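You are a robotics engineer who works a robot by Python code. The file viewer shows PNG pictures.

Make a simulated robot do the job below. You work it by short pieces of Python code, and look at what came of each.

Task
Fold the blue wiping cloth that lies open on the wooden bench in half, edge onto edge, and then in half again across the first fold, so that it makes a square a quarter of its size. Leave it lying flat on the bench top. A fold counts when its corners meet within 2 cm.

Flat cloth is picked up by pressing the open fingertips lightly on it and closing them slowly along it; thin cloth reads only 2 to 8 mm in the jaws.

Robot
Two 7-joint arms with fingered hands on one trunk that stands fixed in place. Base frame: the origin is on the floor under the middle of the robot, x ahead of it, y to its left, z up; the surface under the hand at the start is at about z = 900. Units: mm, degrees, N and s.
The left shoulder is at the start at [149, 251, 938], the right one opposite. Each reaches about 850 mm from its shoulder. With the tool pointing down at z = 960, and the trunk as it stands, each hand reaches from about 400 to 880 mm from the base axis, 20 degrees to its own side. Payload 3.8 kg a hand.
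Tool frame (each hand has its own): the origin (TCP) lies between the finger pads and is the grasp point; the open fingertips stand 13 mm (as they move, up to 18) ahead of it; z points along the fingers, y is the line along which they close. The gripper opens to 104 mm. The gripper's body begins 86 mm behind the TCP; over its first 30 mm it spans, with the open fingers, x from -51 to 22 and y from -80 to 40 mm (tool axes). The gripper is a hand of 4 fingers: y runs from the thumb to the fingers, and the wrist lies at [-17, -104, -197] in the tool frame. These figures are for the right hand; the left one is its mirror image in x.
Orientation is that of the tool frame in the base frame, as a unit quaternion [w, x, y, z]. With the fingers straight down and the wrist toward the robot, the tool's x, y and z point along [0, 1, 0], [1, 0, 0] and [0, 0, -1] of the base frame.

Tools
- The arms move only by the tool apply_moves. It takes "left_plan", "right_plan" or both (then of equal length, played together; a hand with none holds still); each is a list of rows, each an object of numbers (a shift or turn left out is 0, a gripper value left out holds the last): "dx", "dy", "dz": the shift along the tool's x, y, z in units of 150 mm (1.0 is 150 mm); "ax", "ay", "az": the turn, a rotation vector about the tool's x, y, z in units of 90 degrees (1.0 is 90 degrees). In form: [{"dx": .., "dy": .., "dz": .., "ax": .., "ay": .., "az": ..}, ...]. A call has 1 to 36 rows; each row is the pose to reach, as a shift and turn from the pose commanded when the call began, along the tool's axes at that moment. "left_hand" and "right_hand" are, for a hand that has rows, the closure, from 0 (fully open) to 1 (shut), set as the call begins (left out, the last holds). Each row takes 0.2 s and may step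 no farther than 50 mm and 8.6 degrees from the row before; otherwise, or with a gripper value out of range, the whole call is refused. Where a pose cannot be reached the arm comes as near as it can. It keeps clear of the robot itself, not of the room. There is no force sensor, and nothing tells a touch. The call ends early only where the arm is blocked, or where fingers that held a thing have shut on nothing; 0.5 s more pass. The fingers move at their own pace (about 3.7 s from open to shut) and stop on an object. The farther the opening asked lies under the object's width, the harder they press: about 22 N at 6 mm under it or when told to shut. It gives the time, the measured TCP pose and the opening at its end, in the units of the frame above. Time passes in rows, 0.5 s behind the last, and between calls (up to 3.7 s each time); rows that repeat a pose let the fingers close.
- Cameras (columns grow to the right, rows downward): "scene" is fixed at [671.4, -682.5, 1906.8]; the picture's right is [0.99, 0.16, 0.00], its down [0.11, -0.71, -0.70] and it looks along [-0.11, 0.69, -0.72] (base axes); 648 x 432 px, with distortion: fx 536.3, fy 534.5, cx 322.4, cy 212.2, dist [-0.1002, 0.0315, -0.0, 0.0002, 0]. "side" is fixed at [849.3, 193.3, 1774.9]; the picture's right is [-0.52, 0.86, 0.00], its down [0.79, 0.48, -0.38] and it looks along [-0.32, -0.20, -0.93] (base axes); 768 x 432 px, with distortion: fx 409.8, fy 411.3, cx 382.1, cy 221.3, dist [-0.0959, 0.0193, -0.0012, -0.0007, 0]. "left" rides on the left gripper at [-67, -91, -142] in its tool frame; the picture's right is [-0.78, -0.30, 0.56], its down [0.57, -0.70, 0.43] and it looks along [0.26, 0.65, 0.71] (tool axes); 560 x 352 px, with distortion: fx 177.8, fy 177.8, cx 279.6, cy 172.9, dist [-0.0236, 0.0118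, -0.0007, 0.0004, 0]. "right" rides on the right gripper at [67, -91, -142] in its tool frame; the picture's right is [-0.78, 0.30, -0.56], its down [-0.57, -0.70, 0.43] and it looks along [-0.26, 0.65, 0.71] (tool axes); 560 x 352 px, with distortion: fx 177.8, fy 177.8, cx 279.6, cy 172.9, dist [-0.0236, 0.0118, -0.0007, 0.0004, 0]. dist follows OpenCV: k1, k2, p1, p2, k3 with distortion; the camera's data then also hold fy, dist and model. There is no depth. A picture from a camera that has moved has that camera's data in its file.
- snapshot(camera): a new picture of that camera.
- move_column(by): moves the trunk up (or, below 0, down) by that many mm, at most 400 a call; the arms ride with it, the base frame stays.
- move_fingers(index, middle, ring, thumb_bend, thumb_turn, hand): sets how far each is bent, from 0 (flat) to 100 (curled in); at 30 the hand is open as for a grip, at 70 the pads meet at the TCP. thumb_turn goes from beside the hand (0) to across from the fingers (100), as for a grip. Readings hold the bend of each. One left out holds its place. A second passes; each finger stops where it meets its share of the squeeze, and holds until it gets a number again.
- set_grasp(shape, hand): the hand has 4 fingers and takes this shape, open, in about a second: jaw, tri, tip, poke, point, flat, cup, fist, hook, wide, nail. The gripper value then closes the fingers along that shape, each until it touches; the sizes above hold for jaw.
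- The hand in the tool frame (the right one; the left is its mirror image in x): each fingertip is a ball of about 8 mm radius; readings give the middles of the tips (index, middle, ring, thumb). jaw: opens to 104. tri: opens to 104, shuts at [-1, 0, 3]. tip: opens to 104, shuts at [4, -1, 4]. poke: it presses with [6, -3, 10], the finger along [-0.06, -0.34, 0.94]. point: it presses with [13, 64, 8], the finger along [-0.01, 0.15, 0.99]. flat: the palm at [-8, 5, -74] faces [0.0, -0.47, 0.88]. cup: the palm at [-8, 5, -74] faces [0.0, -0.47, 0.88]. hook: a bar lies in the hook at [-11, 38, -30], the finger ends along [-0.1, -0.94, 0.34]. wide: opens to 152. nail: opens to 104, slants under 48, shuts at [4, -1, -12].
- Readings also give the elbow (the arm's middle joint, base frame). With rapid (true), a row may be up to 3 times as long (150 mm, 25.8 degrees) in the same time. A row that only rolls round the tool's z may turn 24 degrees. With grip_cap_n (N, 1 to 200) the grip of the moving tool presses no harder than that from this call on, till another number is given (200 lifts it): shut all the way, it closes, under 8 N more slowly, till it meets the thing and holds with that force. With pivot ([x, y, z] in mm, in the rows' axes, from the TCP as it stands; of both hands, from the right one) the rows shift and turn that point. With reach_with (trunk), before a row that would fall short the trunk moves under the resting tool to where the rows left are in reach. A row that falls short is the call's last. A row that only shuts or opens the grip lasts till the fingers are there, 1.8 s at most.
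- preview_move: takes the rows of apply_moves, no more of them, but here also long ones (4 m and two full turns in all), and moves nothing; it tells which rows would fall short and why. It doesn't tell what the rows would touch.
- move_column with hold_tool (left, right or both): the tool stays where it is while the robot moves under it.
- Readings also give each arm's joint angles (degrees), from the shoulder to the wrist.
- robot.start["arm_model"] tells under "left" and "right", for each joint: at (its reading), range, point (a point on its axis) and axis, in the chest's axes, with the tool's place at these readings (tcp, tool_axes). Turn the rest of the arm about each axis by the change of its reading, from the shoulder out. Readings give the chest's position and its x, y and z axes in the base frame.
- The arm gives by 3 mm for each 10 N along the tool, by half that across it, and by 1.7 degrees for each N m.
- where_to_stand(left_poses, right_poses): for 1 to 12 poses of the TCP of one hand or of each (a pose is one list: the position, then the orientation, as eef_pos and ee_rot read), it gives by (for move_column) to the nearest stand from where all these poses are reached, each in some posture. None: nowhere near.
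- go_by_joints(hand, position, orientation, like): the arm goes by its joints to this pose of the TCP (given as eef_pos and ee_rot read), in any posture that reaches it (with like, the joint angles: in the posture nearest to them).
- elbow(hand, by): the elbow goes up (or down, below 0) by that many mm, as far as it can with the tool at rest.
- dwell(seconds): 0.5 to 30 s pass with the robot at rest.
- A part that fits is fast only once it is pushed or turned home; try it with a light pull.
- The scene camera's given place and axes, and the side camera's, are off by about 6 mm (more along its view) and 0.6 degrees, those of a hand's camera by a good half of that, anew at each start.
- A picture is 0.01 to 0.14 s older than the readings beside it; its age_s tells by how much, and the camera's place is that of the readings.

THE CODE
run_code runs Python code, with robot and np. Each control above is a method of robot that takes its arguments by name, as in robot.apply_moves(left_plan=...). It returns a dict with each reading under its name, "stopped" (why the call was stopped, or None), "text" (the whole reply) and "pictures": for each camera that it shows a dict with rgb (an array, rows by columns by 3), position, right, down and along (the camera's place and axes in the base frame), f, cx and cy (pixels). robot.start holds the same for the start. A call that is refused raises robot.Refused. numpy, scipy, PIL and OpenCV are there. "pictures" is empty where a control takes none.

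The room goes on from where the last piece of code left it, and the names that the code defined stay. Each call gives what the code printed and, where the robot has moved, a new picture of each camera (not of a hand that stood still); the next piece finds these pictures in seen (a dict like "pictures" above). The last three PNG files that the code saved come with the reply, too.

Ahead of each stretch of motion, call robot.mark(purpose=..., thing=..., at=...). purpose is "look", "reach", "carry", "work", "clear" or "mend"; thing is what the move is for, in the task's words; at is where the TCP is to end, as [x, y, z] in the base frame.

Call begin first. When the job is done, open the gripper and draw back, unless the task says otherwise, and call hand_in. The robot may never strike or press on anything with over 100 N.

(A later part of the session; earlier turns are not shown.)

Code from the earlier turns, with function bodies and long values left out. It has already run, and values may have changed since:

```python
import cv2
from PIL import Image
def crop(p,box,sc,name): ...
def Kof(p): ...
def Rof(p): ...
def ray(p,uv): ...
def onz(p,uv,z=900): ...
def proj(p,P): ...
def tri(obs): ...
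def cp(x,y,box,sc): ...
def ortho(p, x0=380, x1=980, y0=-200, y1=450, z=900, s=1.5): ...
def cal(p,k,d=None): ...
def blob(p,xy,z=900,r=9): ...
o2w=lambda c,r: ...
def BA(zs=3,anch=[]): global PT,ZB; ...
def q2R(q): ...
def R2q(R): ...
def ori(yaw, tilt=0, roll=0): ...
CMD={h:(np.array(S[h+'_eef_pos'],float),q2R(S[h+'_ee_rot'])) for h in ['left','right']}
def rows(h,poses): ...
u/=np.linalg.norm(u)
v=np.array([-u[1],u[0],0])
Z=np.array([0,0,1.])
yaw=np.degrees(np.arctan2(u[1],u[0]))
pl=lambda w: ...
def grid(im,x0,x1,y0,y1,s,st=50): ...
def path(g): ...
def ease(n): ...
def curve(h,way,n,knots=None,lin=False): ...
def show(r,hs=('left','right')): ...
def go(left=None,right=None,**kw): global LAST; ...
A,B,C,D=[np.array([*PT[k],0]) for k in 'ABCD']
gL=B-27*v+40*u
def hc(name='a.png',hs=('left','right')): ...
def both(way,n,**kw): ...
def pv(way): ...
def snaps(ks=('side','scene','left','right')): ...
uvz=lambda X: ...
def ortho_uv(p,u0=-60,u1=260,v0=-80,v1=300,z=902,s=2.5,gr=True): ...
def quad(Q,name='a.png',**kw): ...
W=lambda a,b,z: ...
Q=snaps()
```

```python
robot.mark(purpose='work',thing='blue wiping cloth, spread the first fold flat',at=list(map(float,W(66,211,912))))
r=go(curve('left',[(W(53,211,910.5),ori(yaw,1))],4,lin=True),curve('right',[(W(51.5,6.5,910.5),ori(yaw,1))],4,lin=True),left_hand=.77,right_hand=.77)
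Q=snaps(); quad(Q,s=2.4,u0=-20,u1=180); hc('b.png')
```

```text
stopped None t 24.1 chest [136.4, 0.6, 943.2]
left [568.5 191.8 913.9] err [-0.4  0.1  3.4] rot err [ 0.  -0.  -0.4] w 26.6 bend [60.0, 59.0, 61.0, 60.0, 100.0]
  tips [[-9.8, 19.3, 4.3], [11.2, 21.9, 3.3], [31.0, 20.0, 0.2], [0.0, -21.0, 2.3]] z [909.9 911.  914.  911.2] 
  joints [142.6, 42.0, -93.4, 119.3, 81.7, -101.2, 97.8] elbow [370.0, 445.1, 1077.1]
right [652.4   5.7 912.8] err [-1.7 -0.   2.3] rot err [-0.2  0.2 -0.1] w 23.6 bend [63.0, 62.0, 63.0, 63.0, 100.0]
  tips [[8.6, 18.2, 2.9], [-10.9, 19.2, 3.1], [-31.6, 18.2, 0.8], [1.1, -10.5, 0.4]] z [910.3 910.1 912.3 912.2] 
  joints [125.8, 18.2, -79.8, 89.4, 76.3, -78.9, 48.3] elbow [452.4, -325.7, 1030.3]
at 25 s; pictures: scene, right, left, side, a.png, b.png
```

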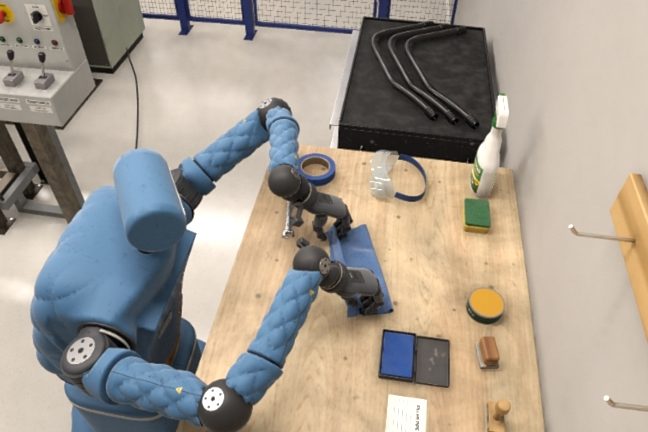

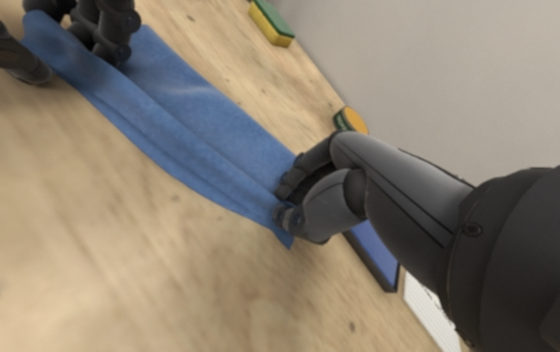

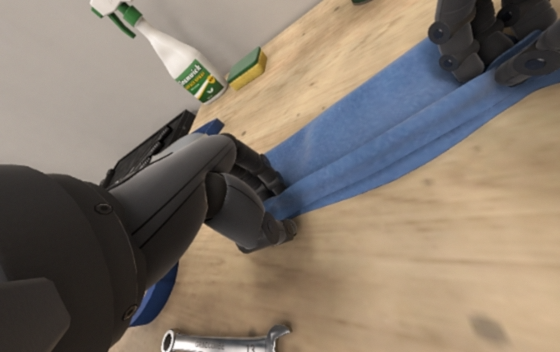

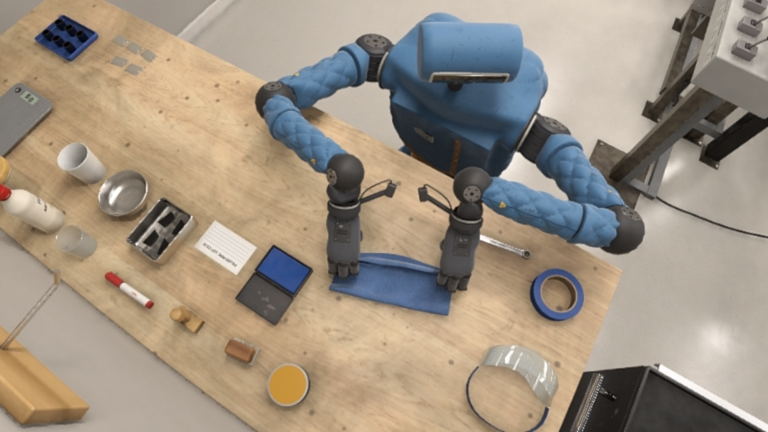

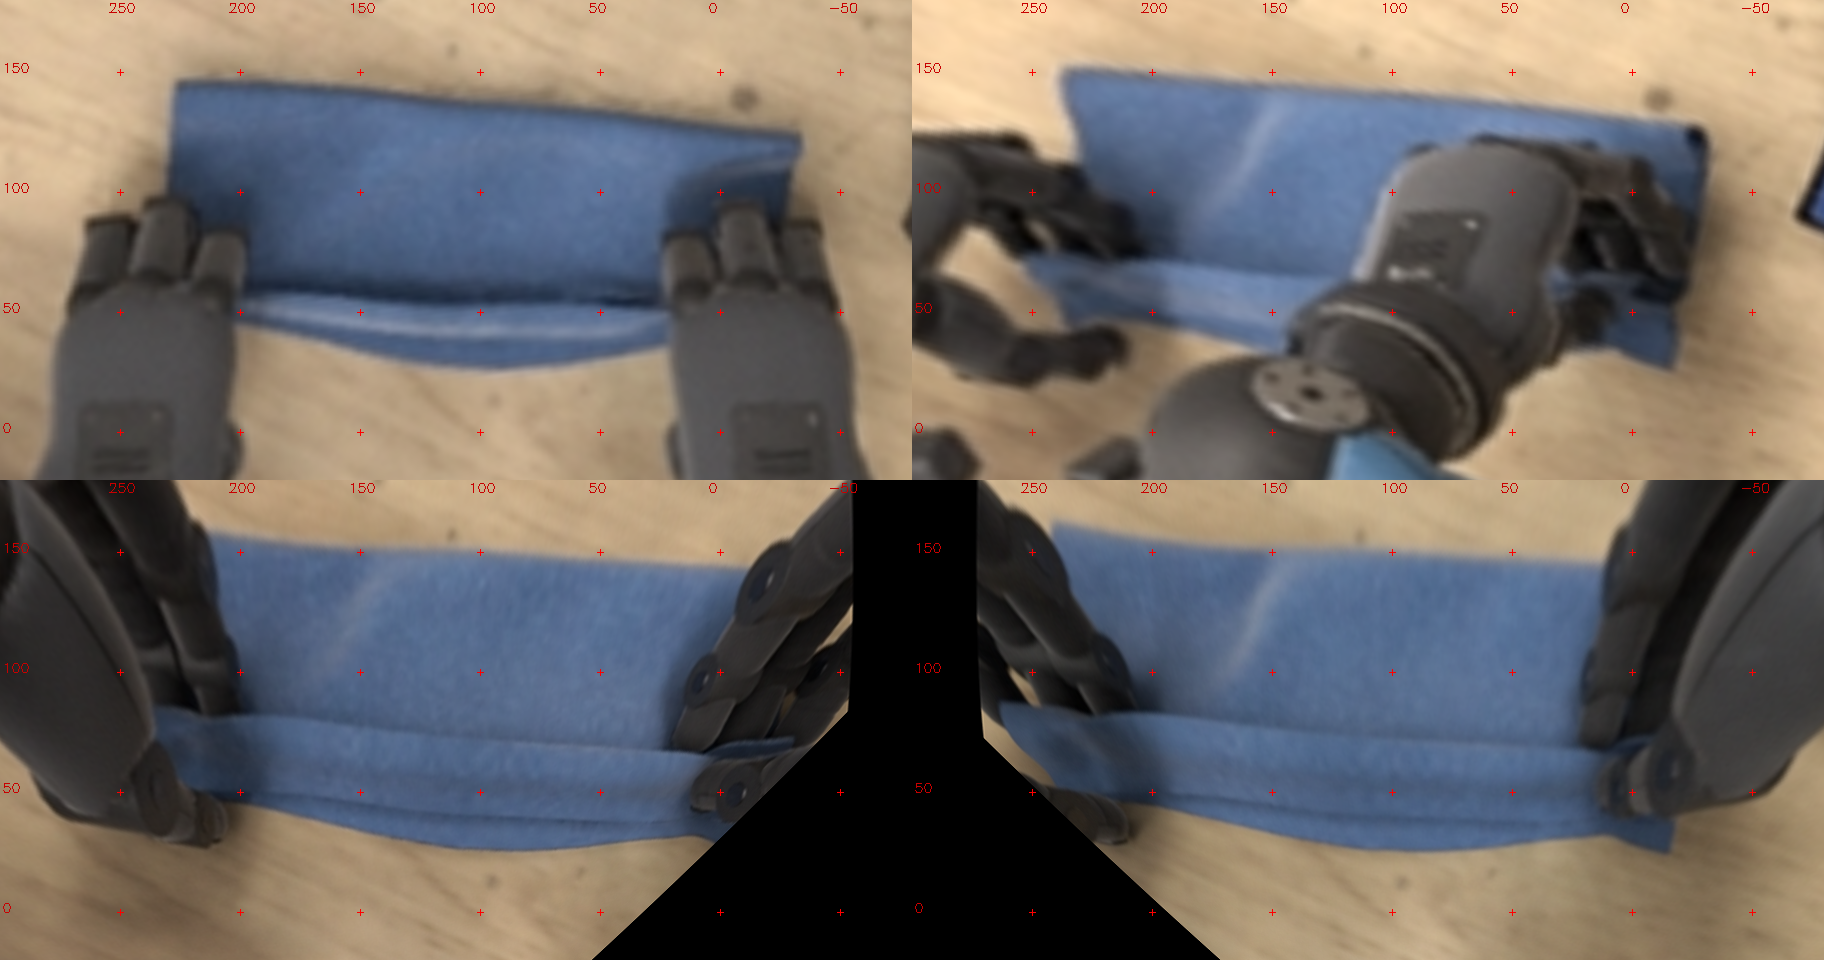

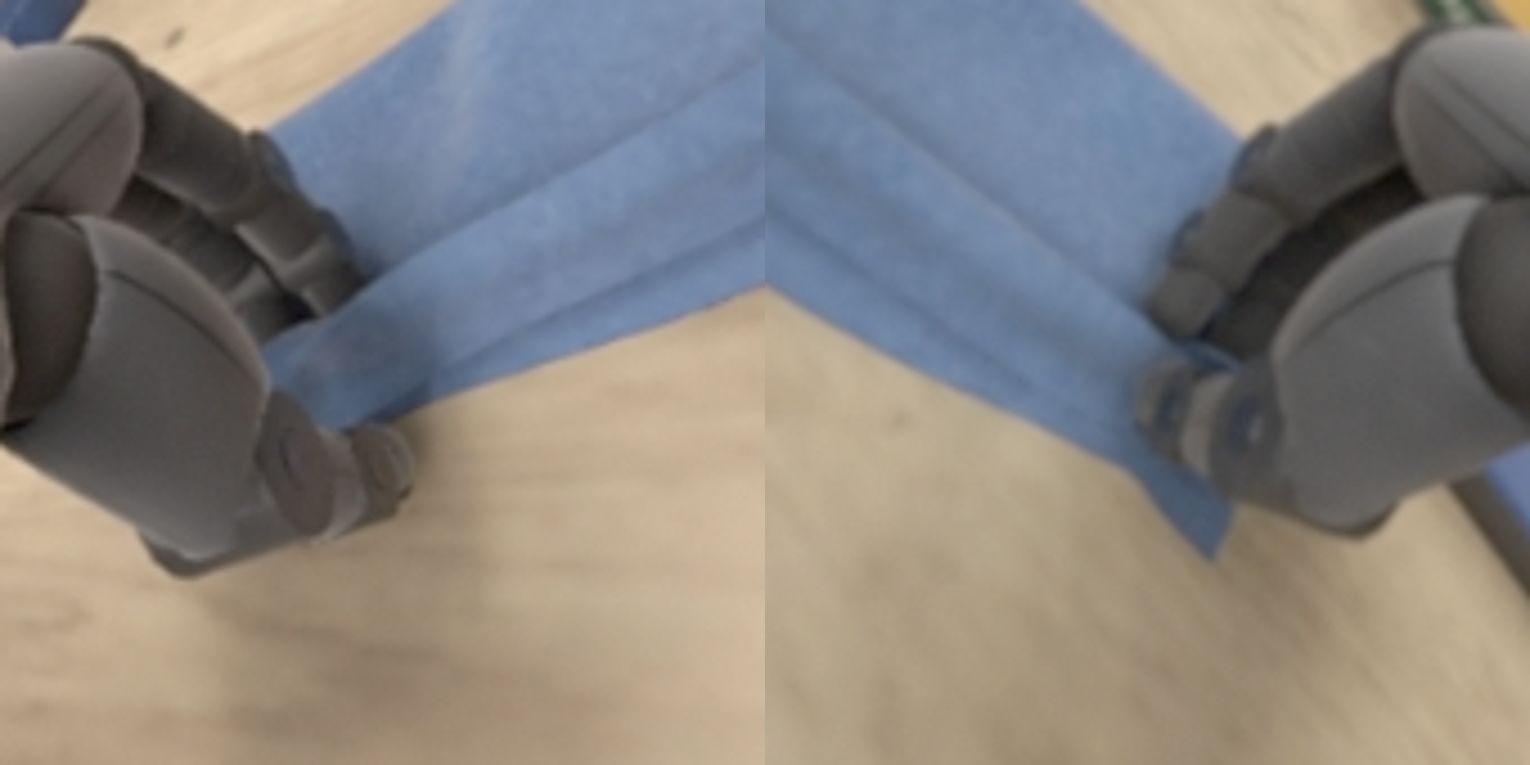

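```python
def cropg(p,box,sc,name,g=.75):
    im=Image.fromarray(p['rgb']).crop(box); im=np.array(im.resize((int(im.width*sc),int(im.height*sc)),Image.LANCZOS)); Image.fromarray((255*(im/255.)**g).astype('u1')).save(name)
def avg(k,n=6):
    ps=[robot.snapshot(camera=k)['pictures'][k] for _ in range(n)]
    p=cal(ps[-1],k); p['rgb']=np.mean([q['rgb'] for q in ps],0).round().astype('u1'); return p
Q={k:avg(k) for k in ['side','scene','left','right']}
cropg(Q['scene'],(305,210,405,325),10,'a.png');cropg(Q['right'],(0,0,180,130),7,'b.png');cropg(Q['left'],(380,0,560,130),7,'c.png')
```

```text
at 25 s; pictures: a.png, b.png, c.png
```

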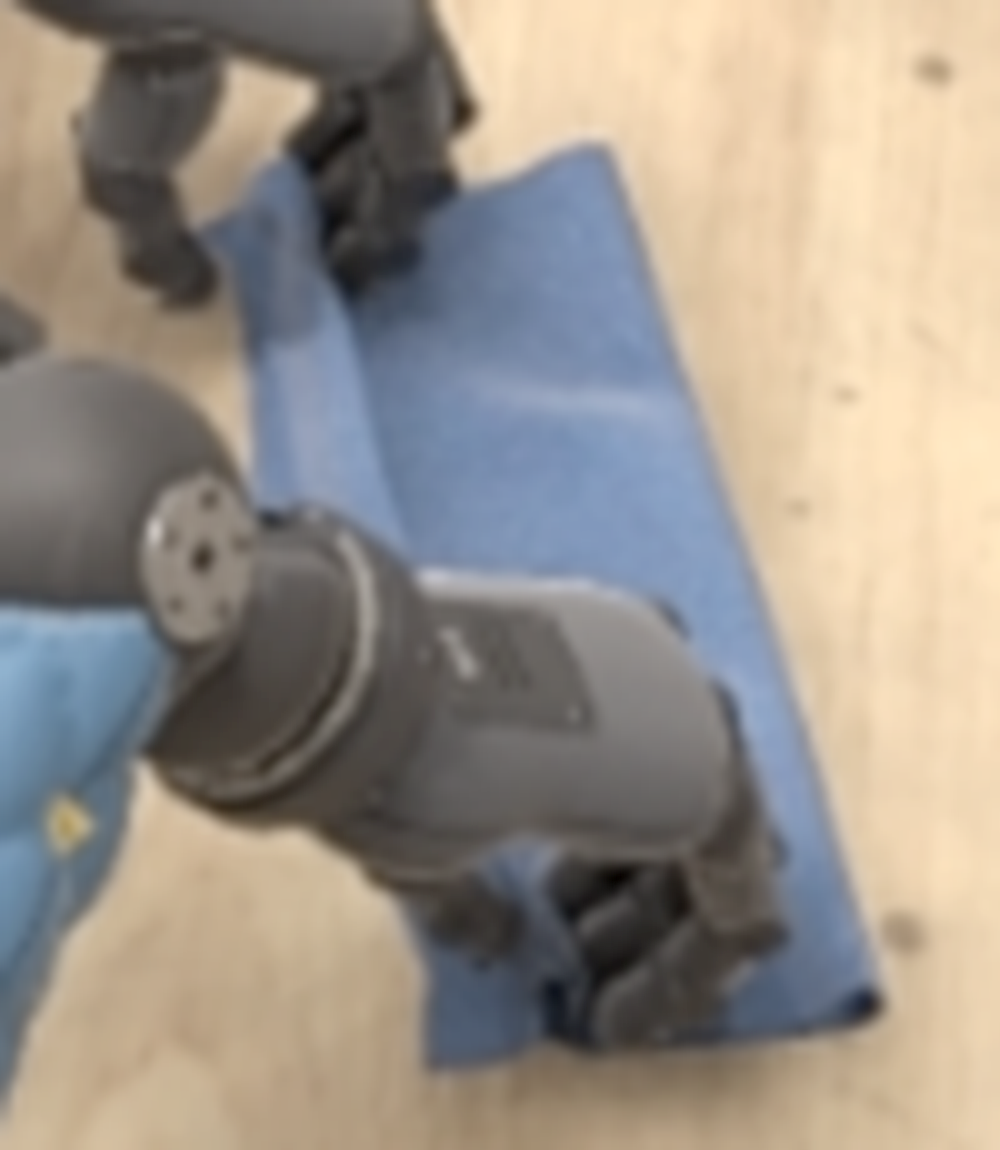

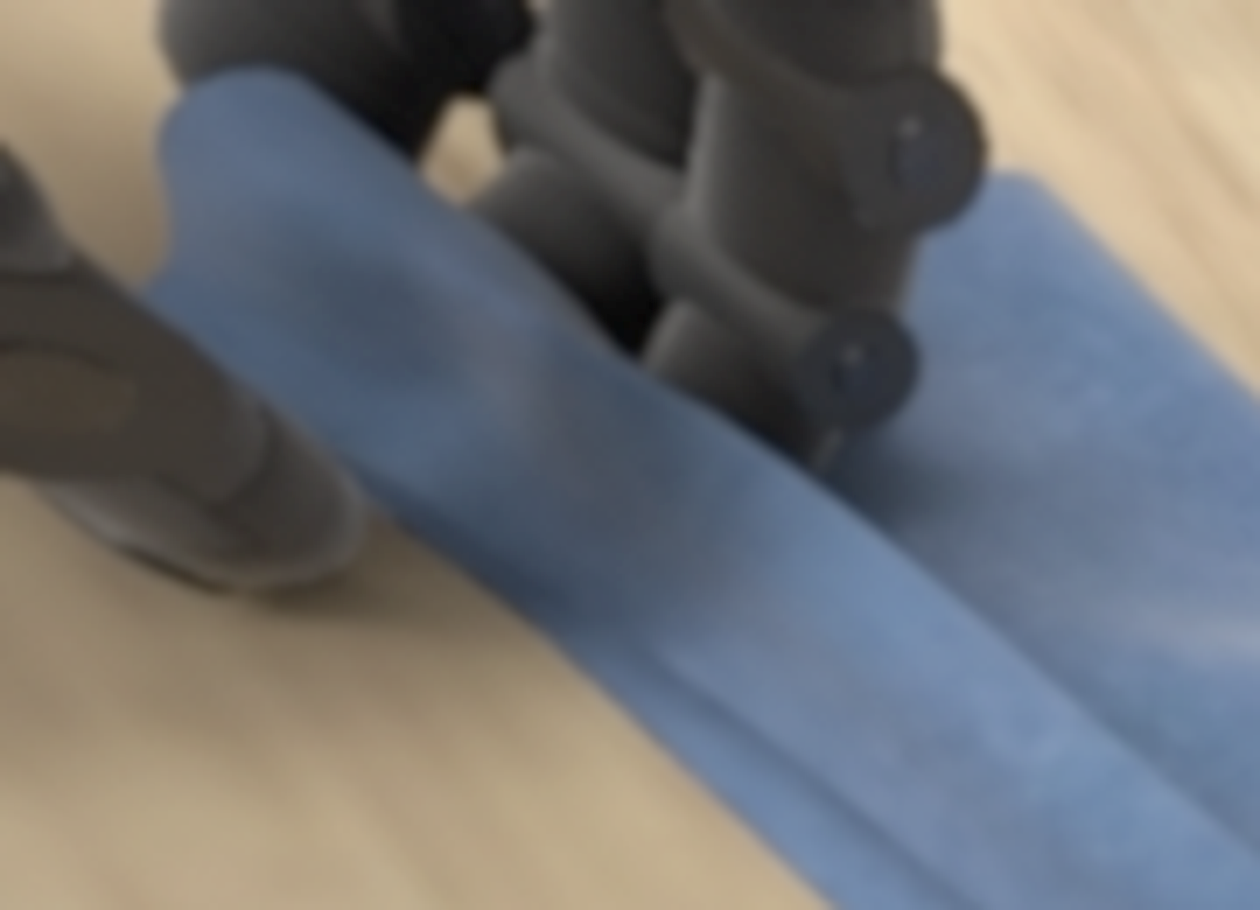

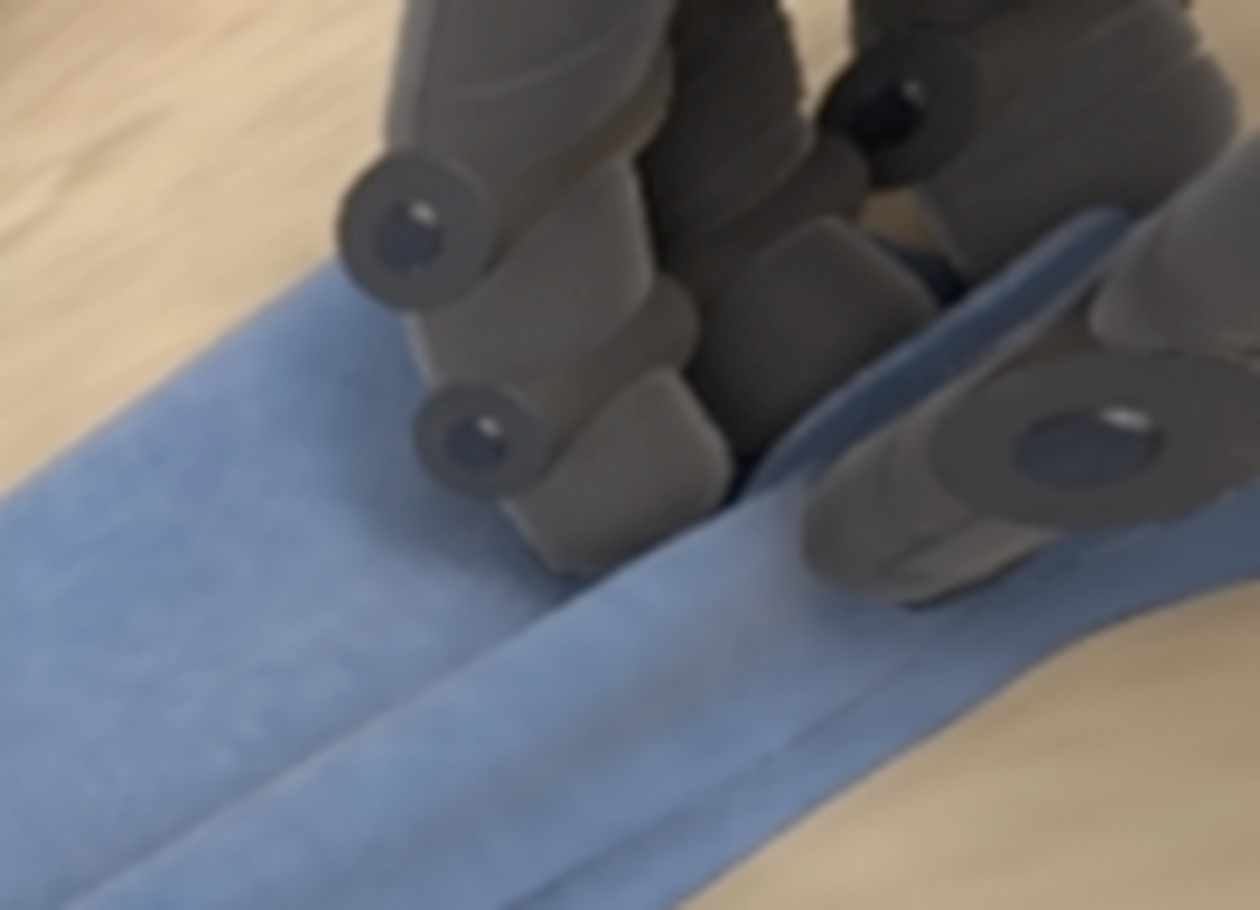

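```python
robot.mark(purpose='mend',thing='ridge in the blue wiping cloth',at=list(map(float,W(76,211,908.5))))
r=go(curve('left',[(W(55,211,921),ori(yaw,2)),(W(66,211,927),ori(yaw,3)),(W(76,211,920),ori(yaw,4)),(W(77,211,908.5),ori(yaw,4))],8))
Q=snaps(); quad(Q,s=2.4,u0=0,u1=200); hc('b.png');cropg(Q['right'],(0,0,180,130),6,'c.png')
```

```text
stopped None t 26.8 chest [135.9, 0.6, 943.4]
left [589.7 203.5 915.2] err [-1.   1.7  6.7] rot err [-0.1  0.  -0.1] w 23.6 bend [61.0, 61.0, 61.0, 61.0, 100.0]
  tips [[-8.8, 19.2, 4.4], [11.0, 20.6, 3.4], [31.0, 20.0, 0.2], [0.5, -20.6, 2.8]] z [912.2 913.3 916.4 910.9] 
  joints [141.5, 42.4, -94.2, 117.3, 77.0, -100.2, 94.8] elbow [373.8, 446.4, 1074.1]
at 27 s; pictures: scene, left, side, a.png, b.png, c.png
```

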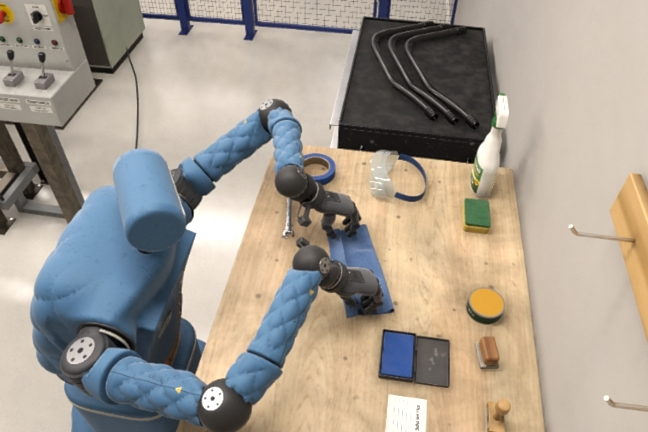

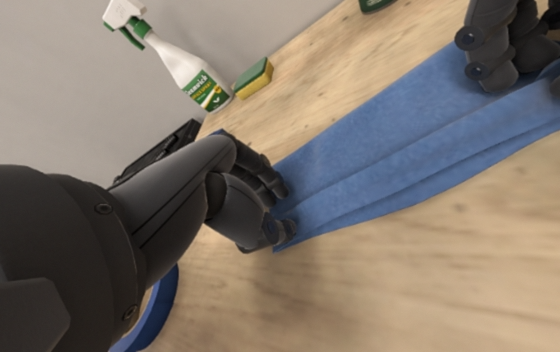

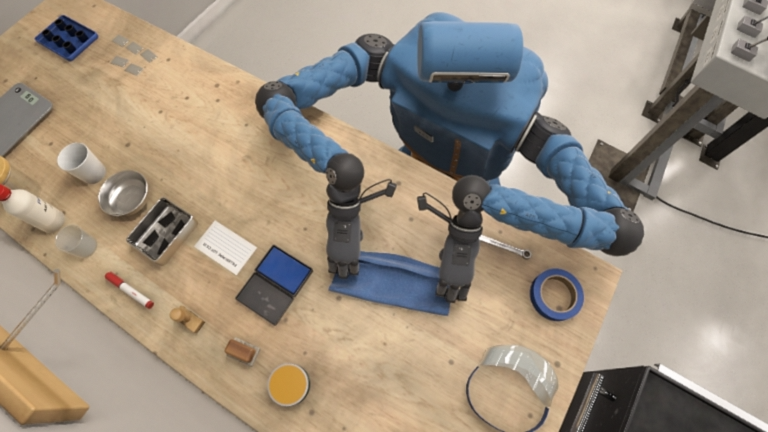

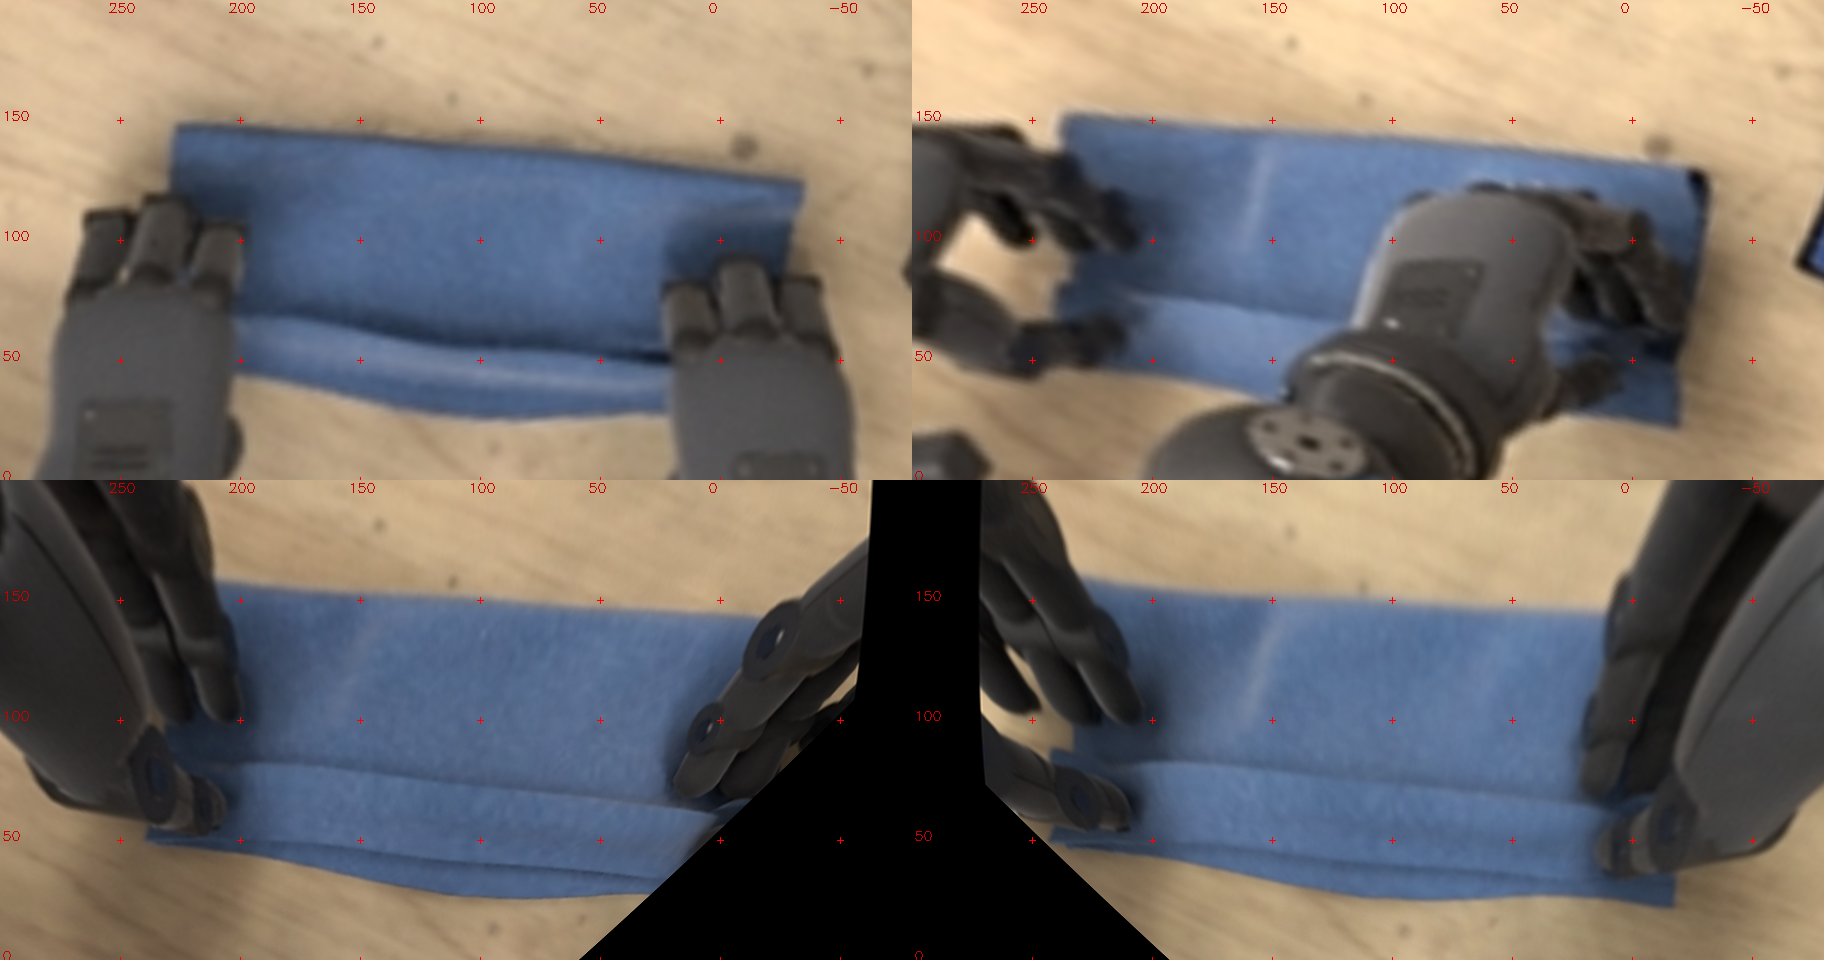

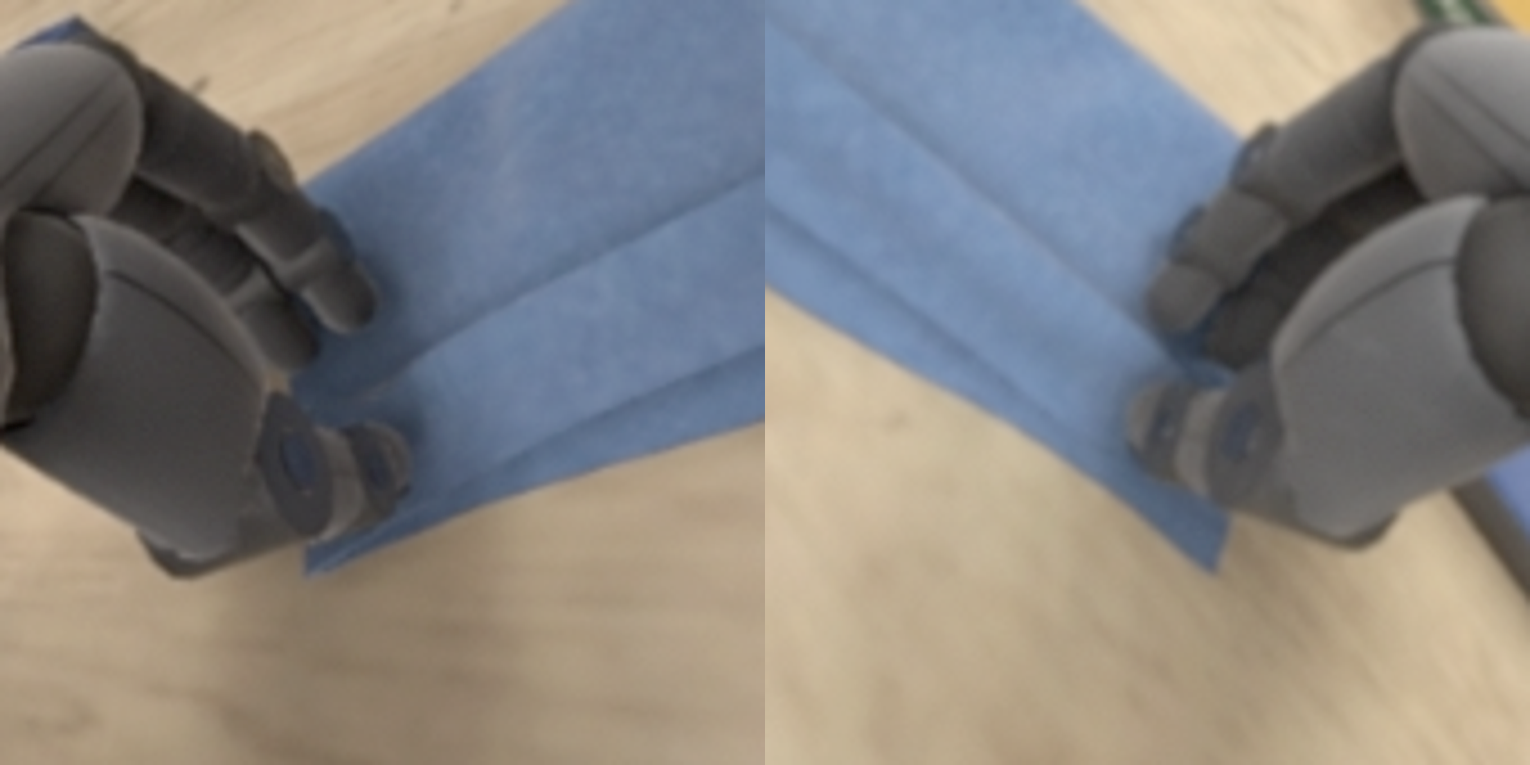

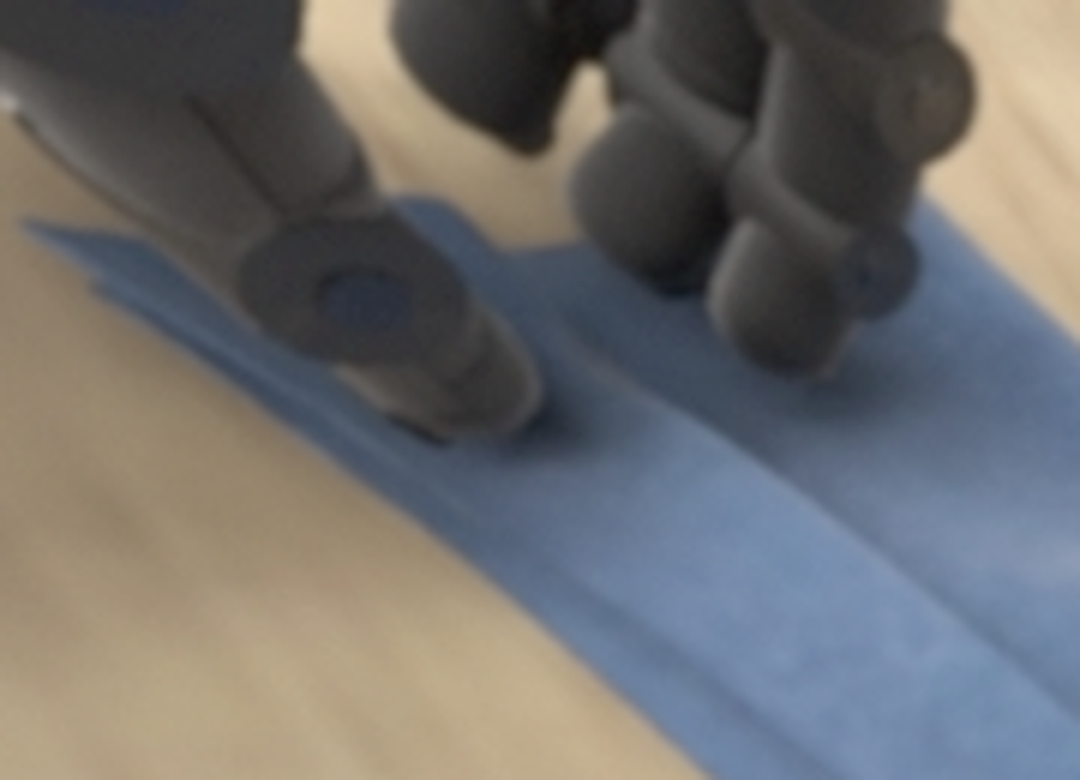

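```python
print(LAST['right_fingertips'],LAST['right_eef_pos'])
robot.mark(purpose='mend',thing='ridge in the blue wiping cloth',at=list(map(float,W(102,211,909))))
wl=[(W(77+12.5*i/5,211,908.8),ori(yaw,[1.2,.9,.7,.6,.6][i-1])) for i in range(1,6)]
wr=[(W(51.5+14*i/5,6.5,910),ori(yaw,.8)) for i in range(1,6)]
r=go(wl,wr,left_hand=.52,right_hand=.52)
Q=snaps(); quad(Q,s=2.4,u0=0,u1=200); hc('b.png')
```

```text
[[7.8, 18.3, 4.1], [-11.0, 17.6, 2.5], [-30.6, 12.3, -0.5], [-0.6, -11.7, 2.9]] [653.1, 7.0, 914.1]
stopped None t 28.5 chest [136.0, 0.5, 943.5]
left [602.  206.8 912.5] err [-0.  -0.3  3.7] rot err [-0.3 -0.1 -0.1] w 31.6 bend [61.0, 60.0, 61.0, 59.0, 100.0]
  tips [[-8.7, 19.3, 2.6], [11.3, 21.9, 2.9], [32.2, 18.5, 0.8], [-0.9, -20.0, 0.8]] z [910.2 909.9 911.9 911.4] 
  joints [140.9, 42.6, -94.7, 113.2, 78.8, -98.3, 91.4] elbow [371.6, 446.2, 1066.4]
right [664.2  12.1 912.9] err [-2.6  0.5  2.9] rot err [-0.1  0.1 -0.1] w 38.1 bend [59.0, 55.0, 57.0, 57.0, 100.0]
  tips [[9.9, 22.8, 2.5], [-12.1, 28.2, 2.5], [-31.7, 25.8, 0.8], [0.1, -22.1, 2.7]] z [910.8 910.8 912.4 909.9] 
  joints [125.5, 16.1, -79.8, 85.0, 76.5, -78.5, 46.0] elbow [454.8, -314.4, 1024.6]
at 29 s; pictures: scene, right, left, side, a.png, b.png
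```

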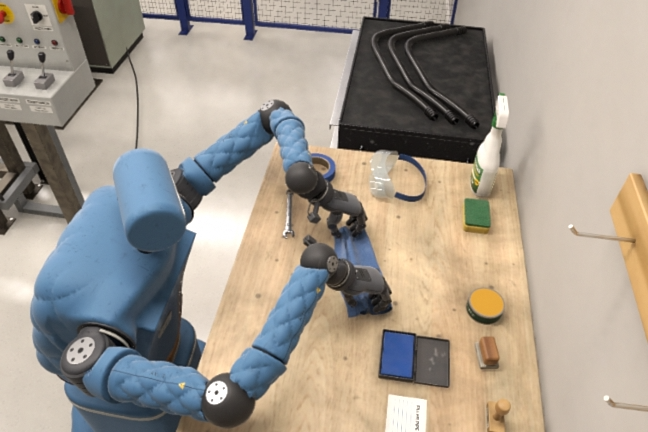

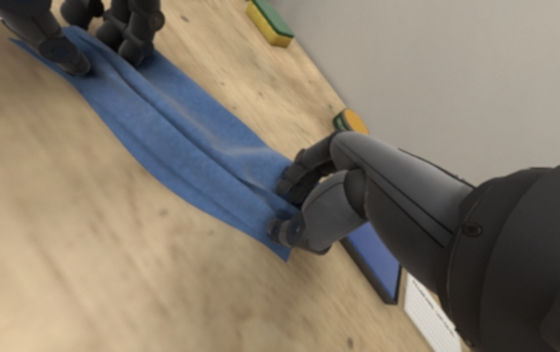

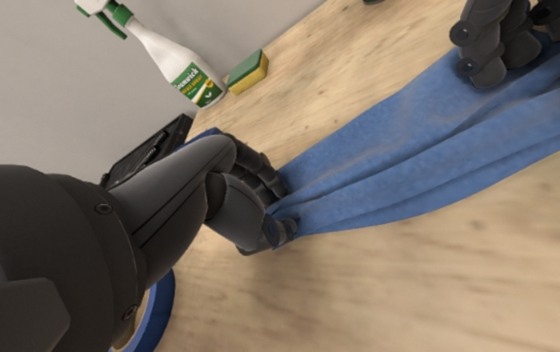

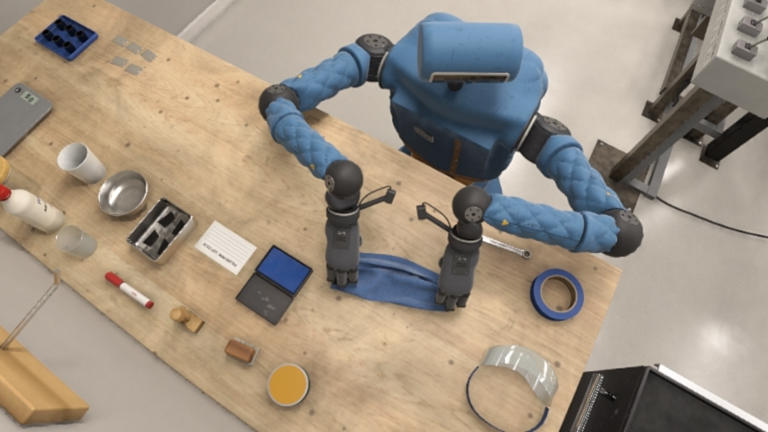

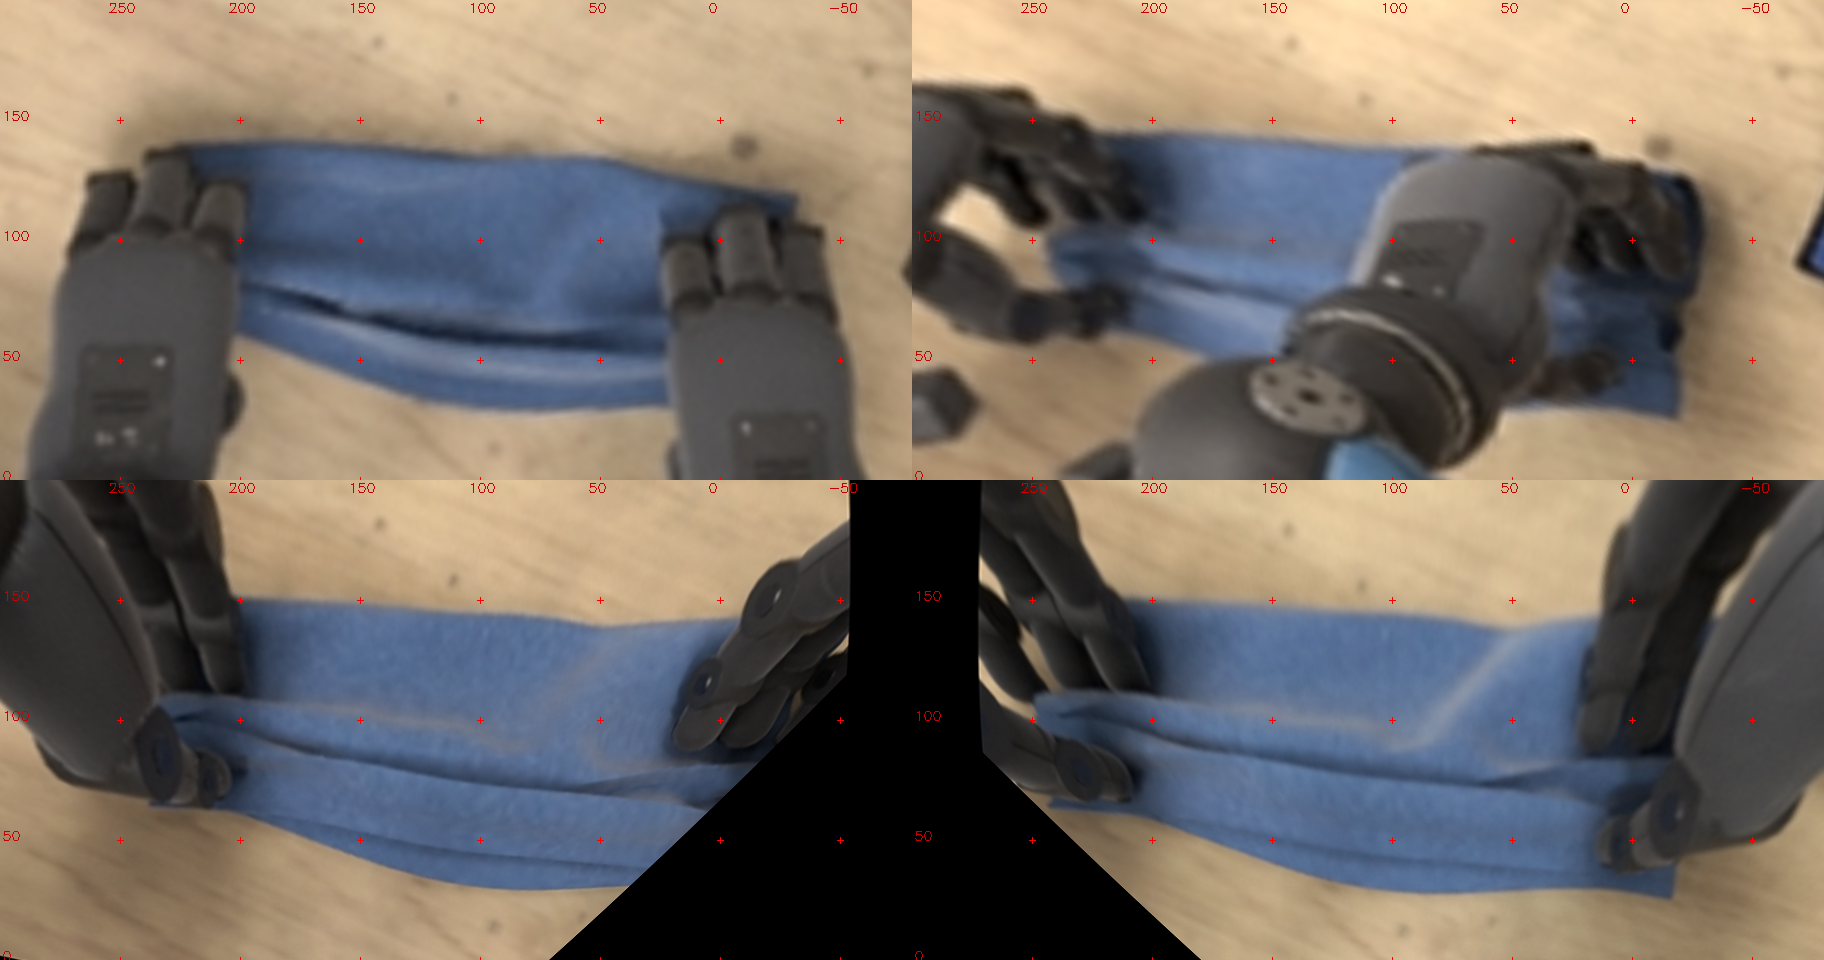

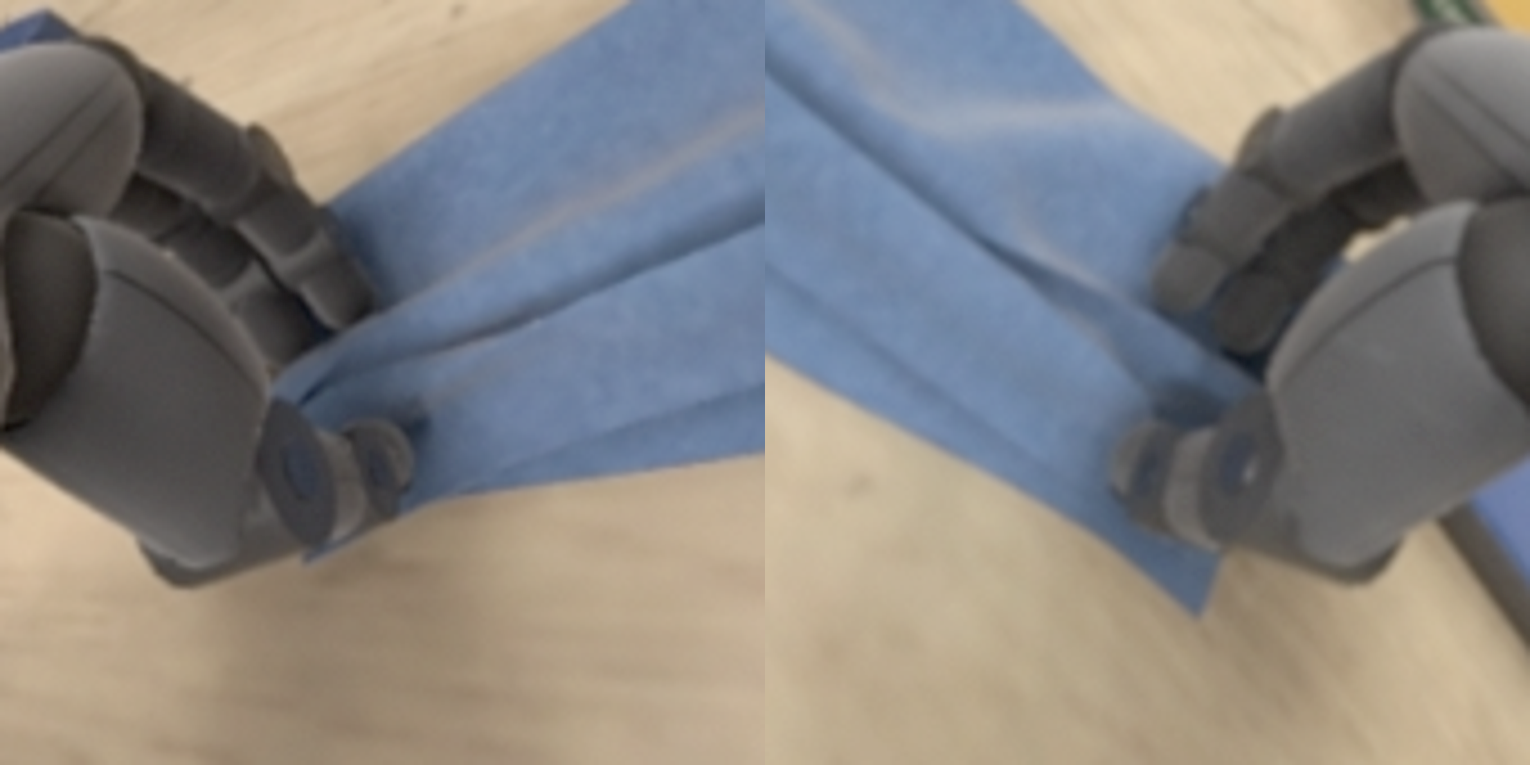

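```python
r=go(curve('left',[(W(89.5,211,910.8),ori(yaw,1.0))],3),curve('right',[(W(64.5,6.5,911.8),ori(yaw,1.2))],3))
Q=snaps(); quad(Q,s=2.4,u0=0,u1=200); cropg(Q['scene'],(305,210,405,325),8,'b.png');cropg(Q['right'],(0,0,180,130),6,'c.png')
```

```text
stopped None t 30.0 chest [136.4, 0.7, 943.4]
left [601.7 207.5 914.1] err [-0.3  0.4  3.3] rot err [-0.  -0.1 -0. ] w 21.8 bend [62.0, 62.0, 66.0, 61.0, 100.0]
  tips [[-7.8, 18.0, 3.4], [11.4, 17.4, 4.2], [30.8, 12.8, 1.0], [0.4, -22.3, 2.8]] z [911.  910.2 913.3 910.9] 
  joints [141.1, 42.6, -94.5, 113.2, 78.7, -98.5, 91.2] elbow [373.0, 447.6, 1067.2]
right [665.1  11.6 914.1] err [-0.8  0.4  2.3] rot err [-0.1 -0.1 -0.1] w 28.1 bend [59.0, 59.0, 63.0, 59.0, 100.0]
  tips [[8.7, 21.6, 4.1], [-10.7, 22.3, 4.3], [-31.0, 16.6, 0.9], [0.1, -23.2, 3.3]] z [910.5 910.3 913.6 910.3] 
  joints [125.6, 16.4, -79.7, 85.6, 76.1, -78.4, 46.3] elbow [455.6, -314.3, 1027.9]
at 30 s; pictures: scene, right, left, side, a.png, b.png, c.png
```

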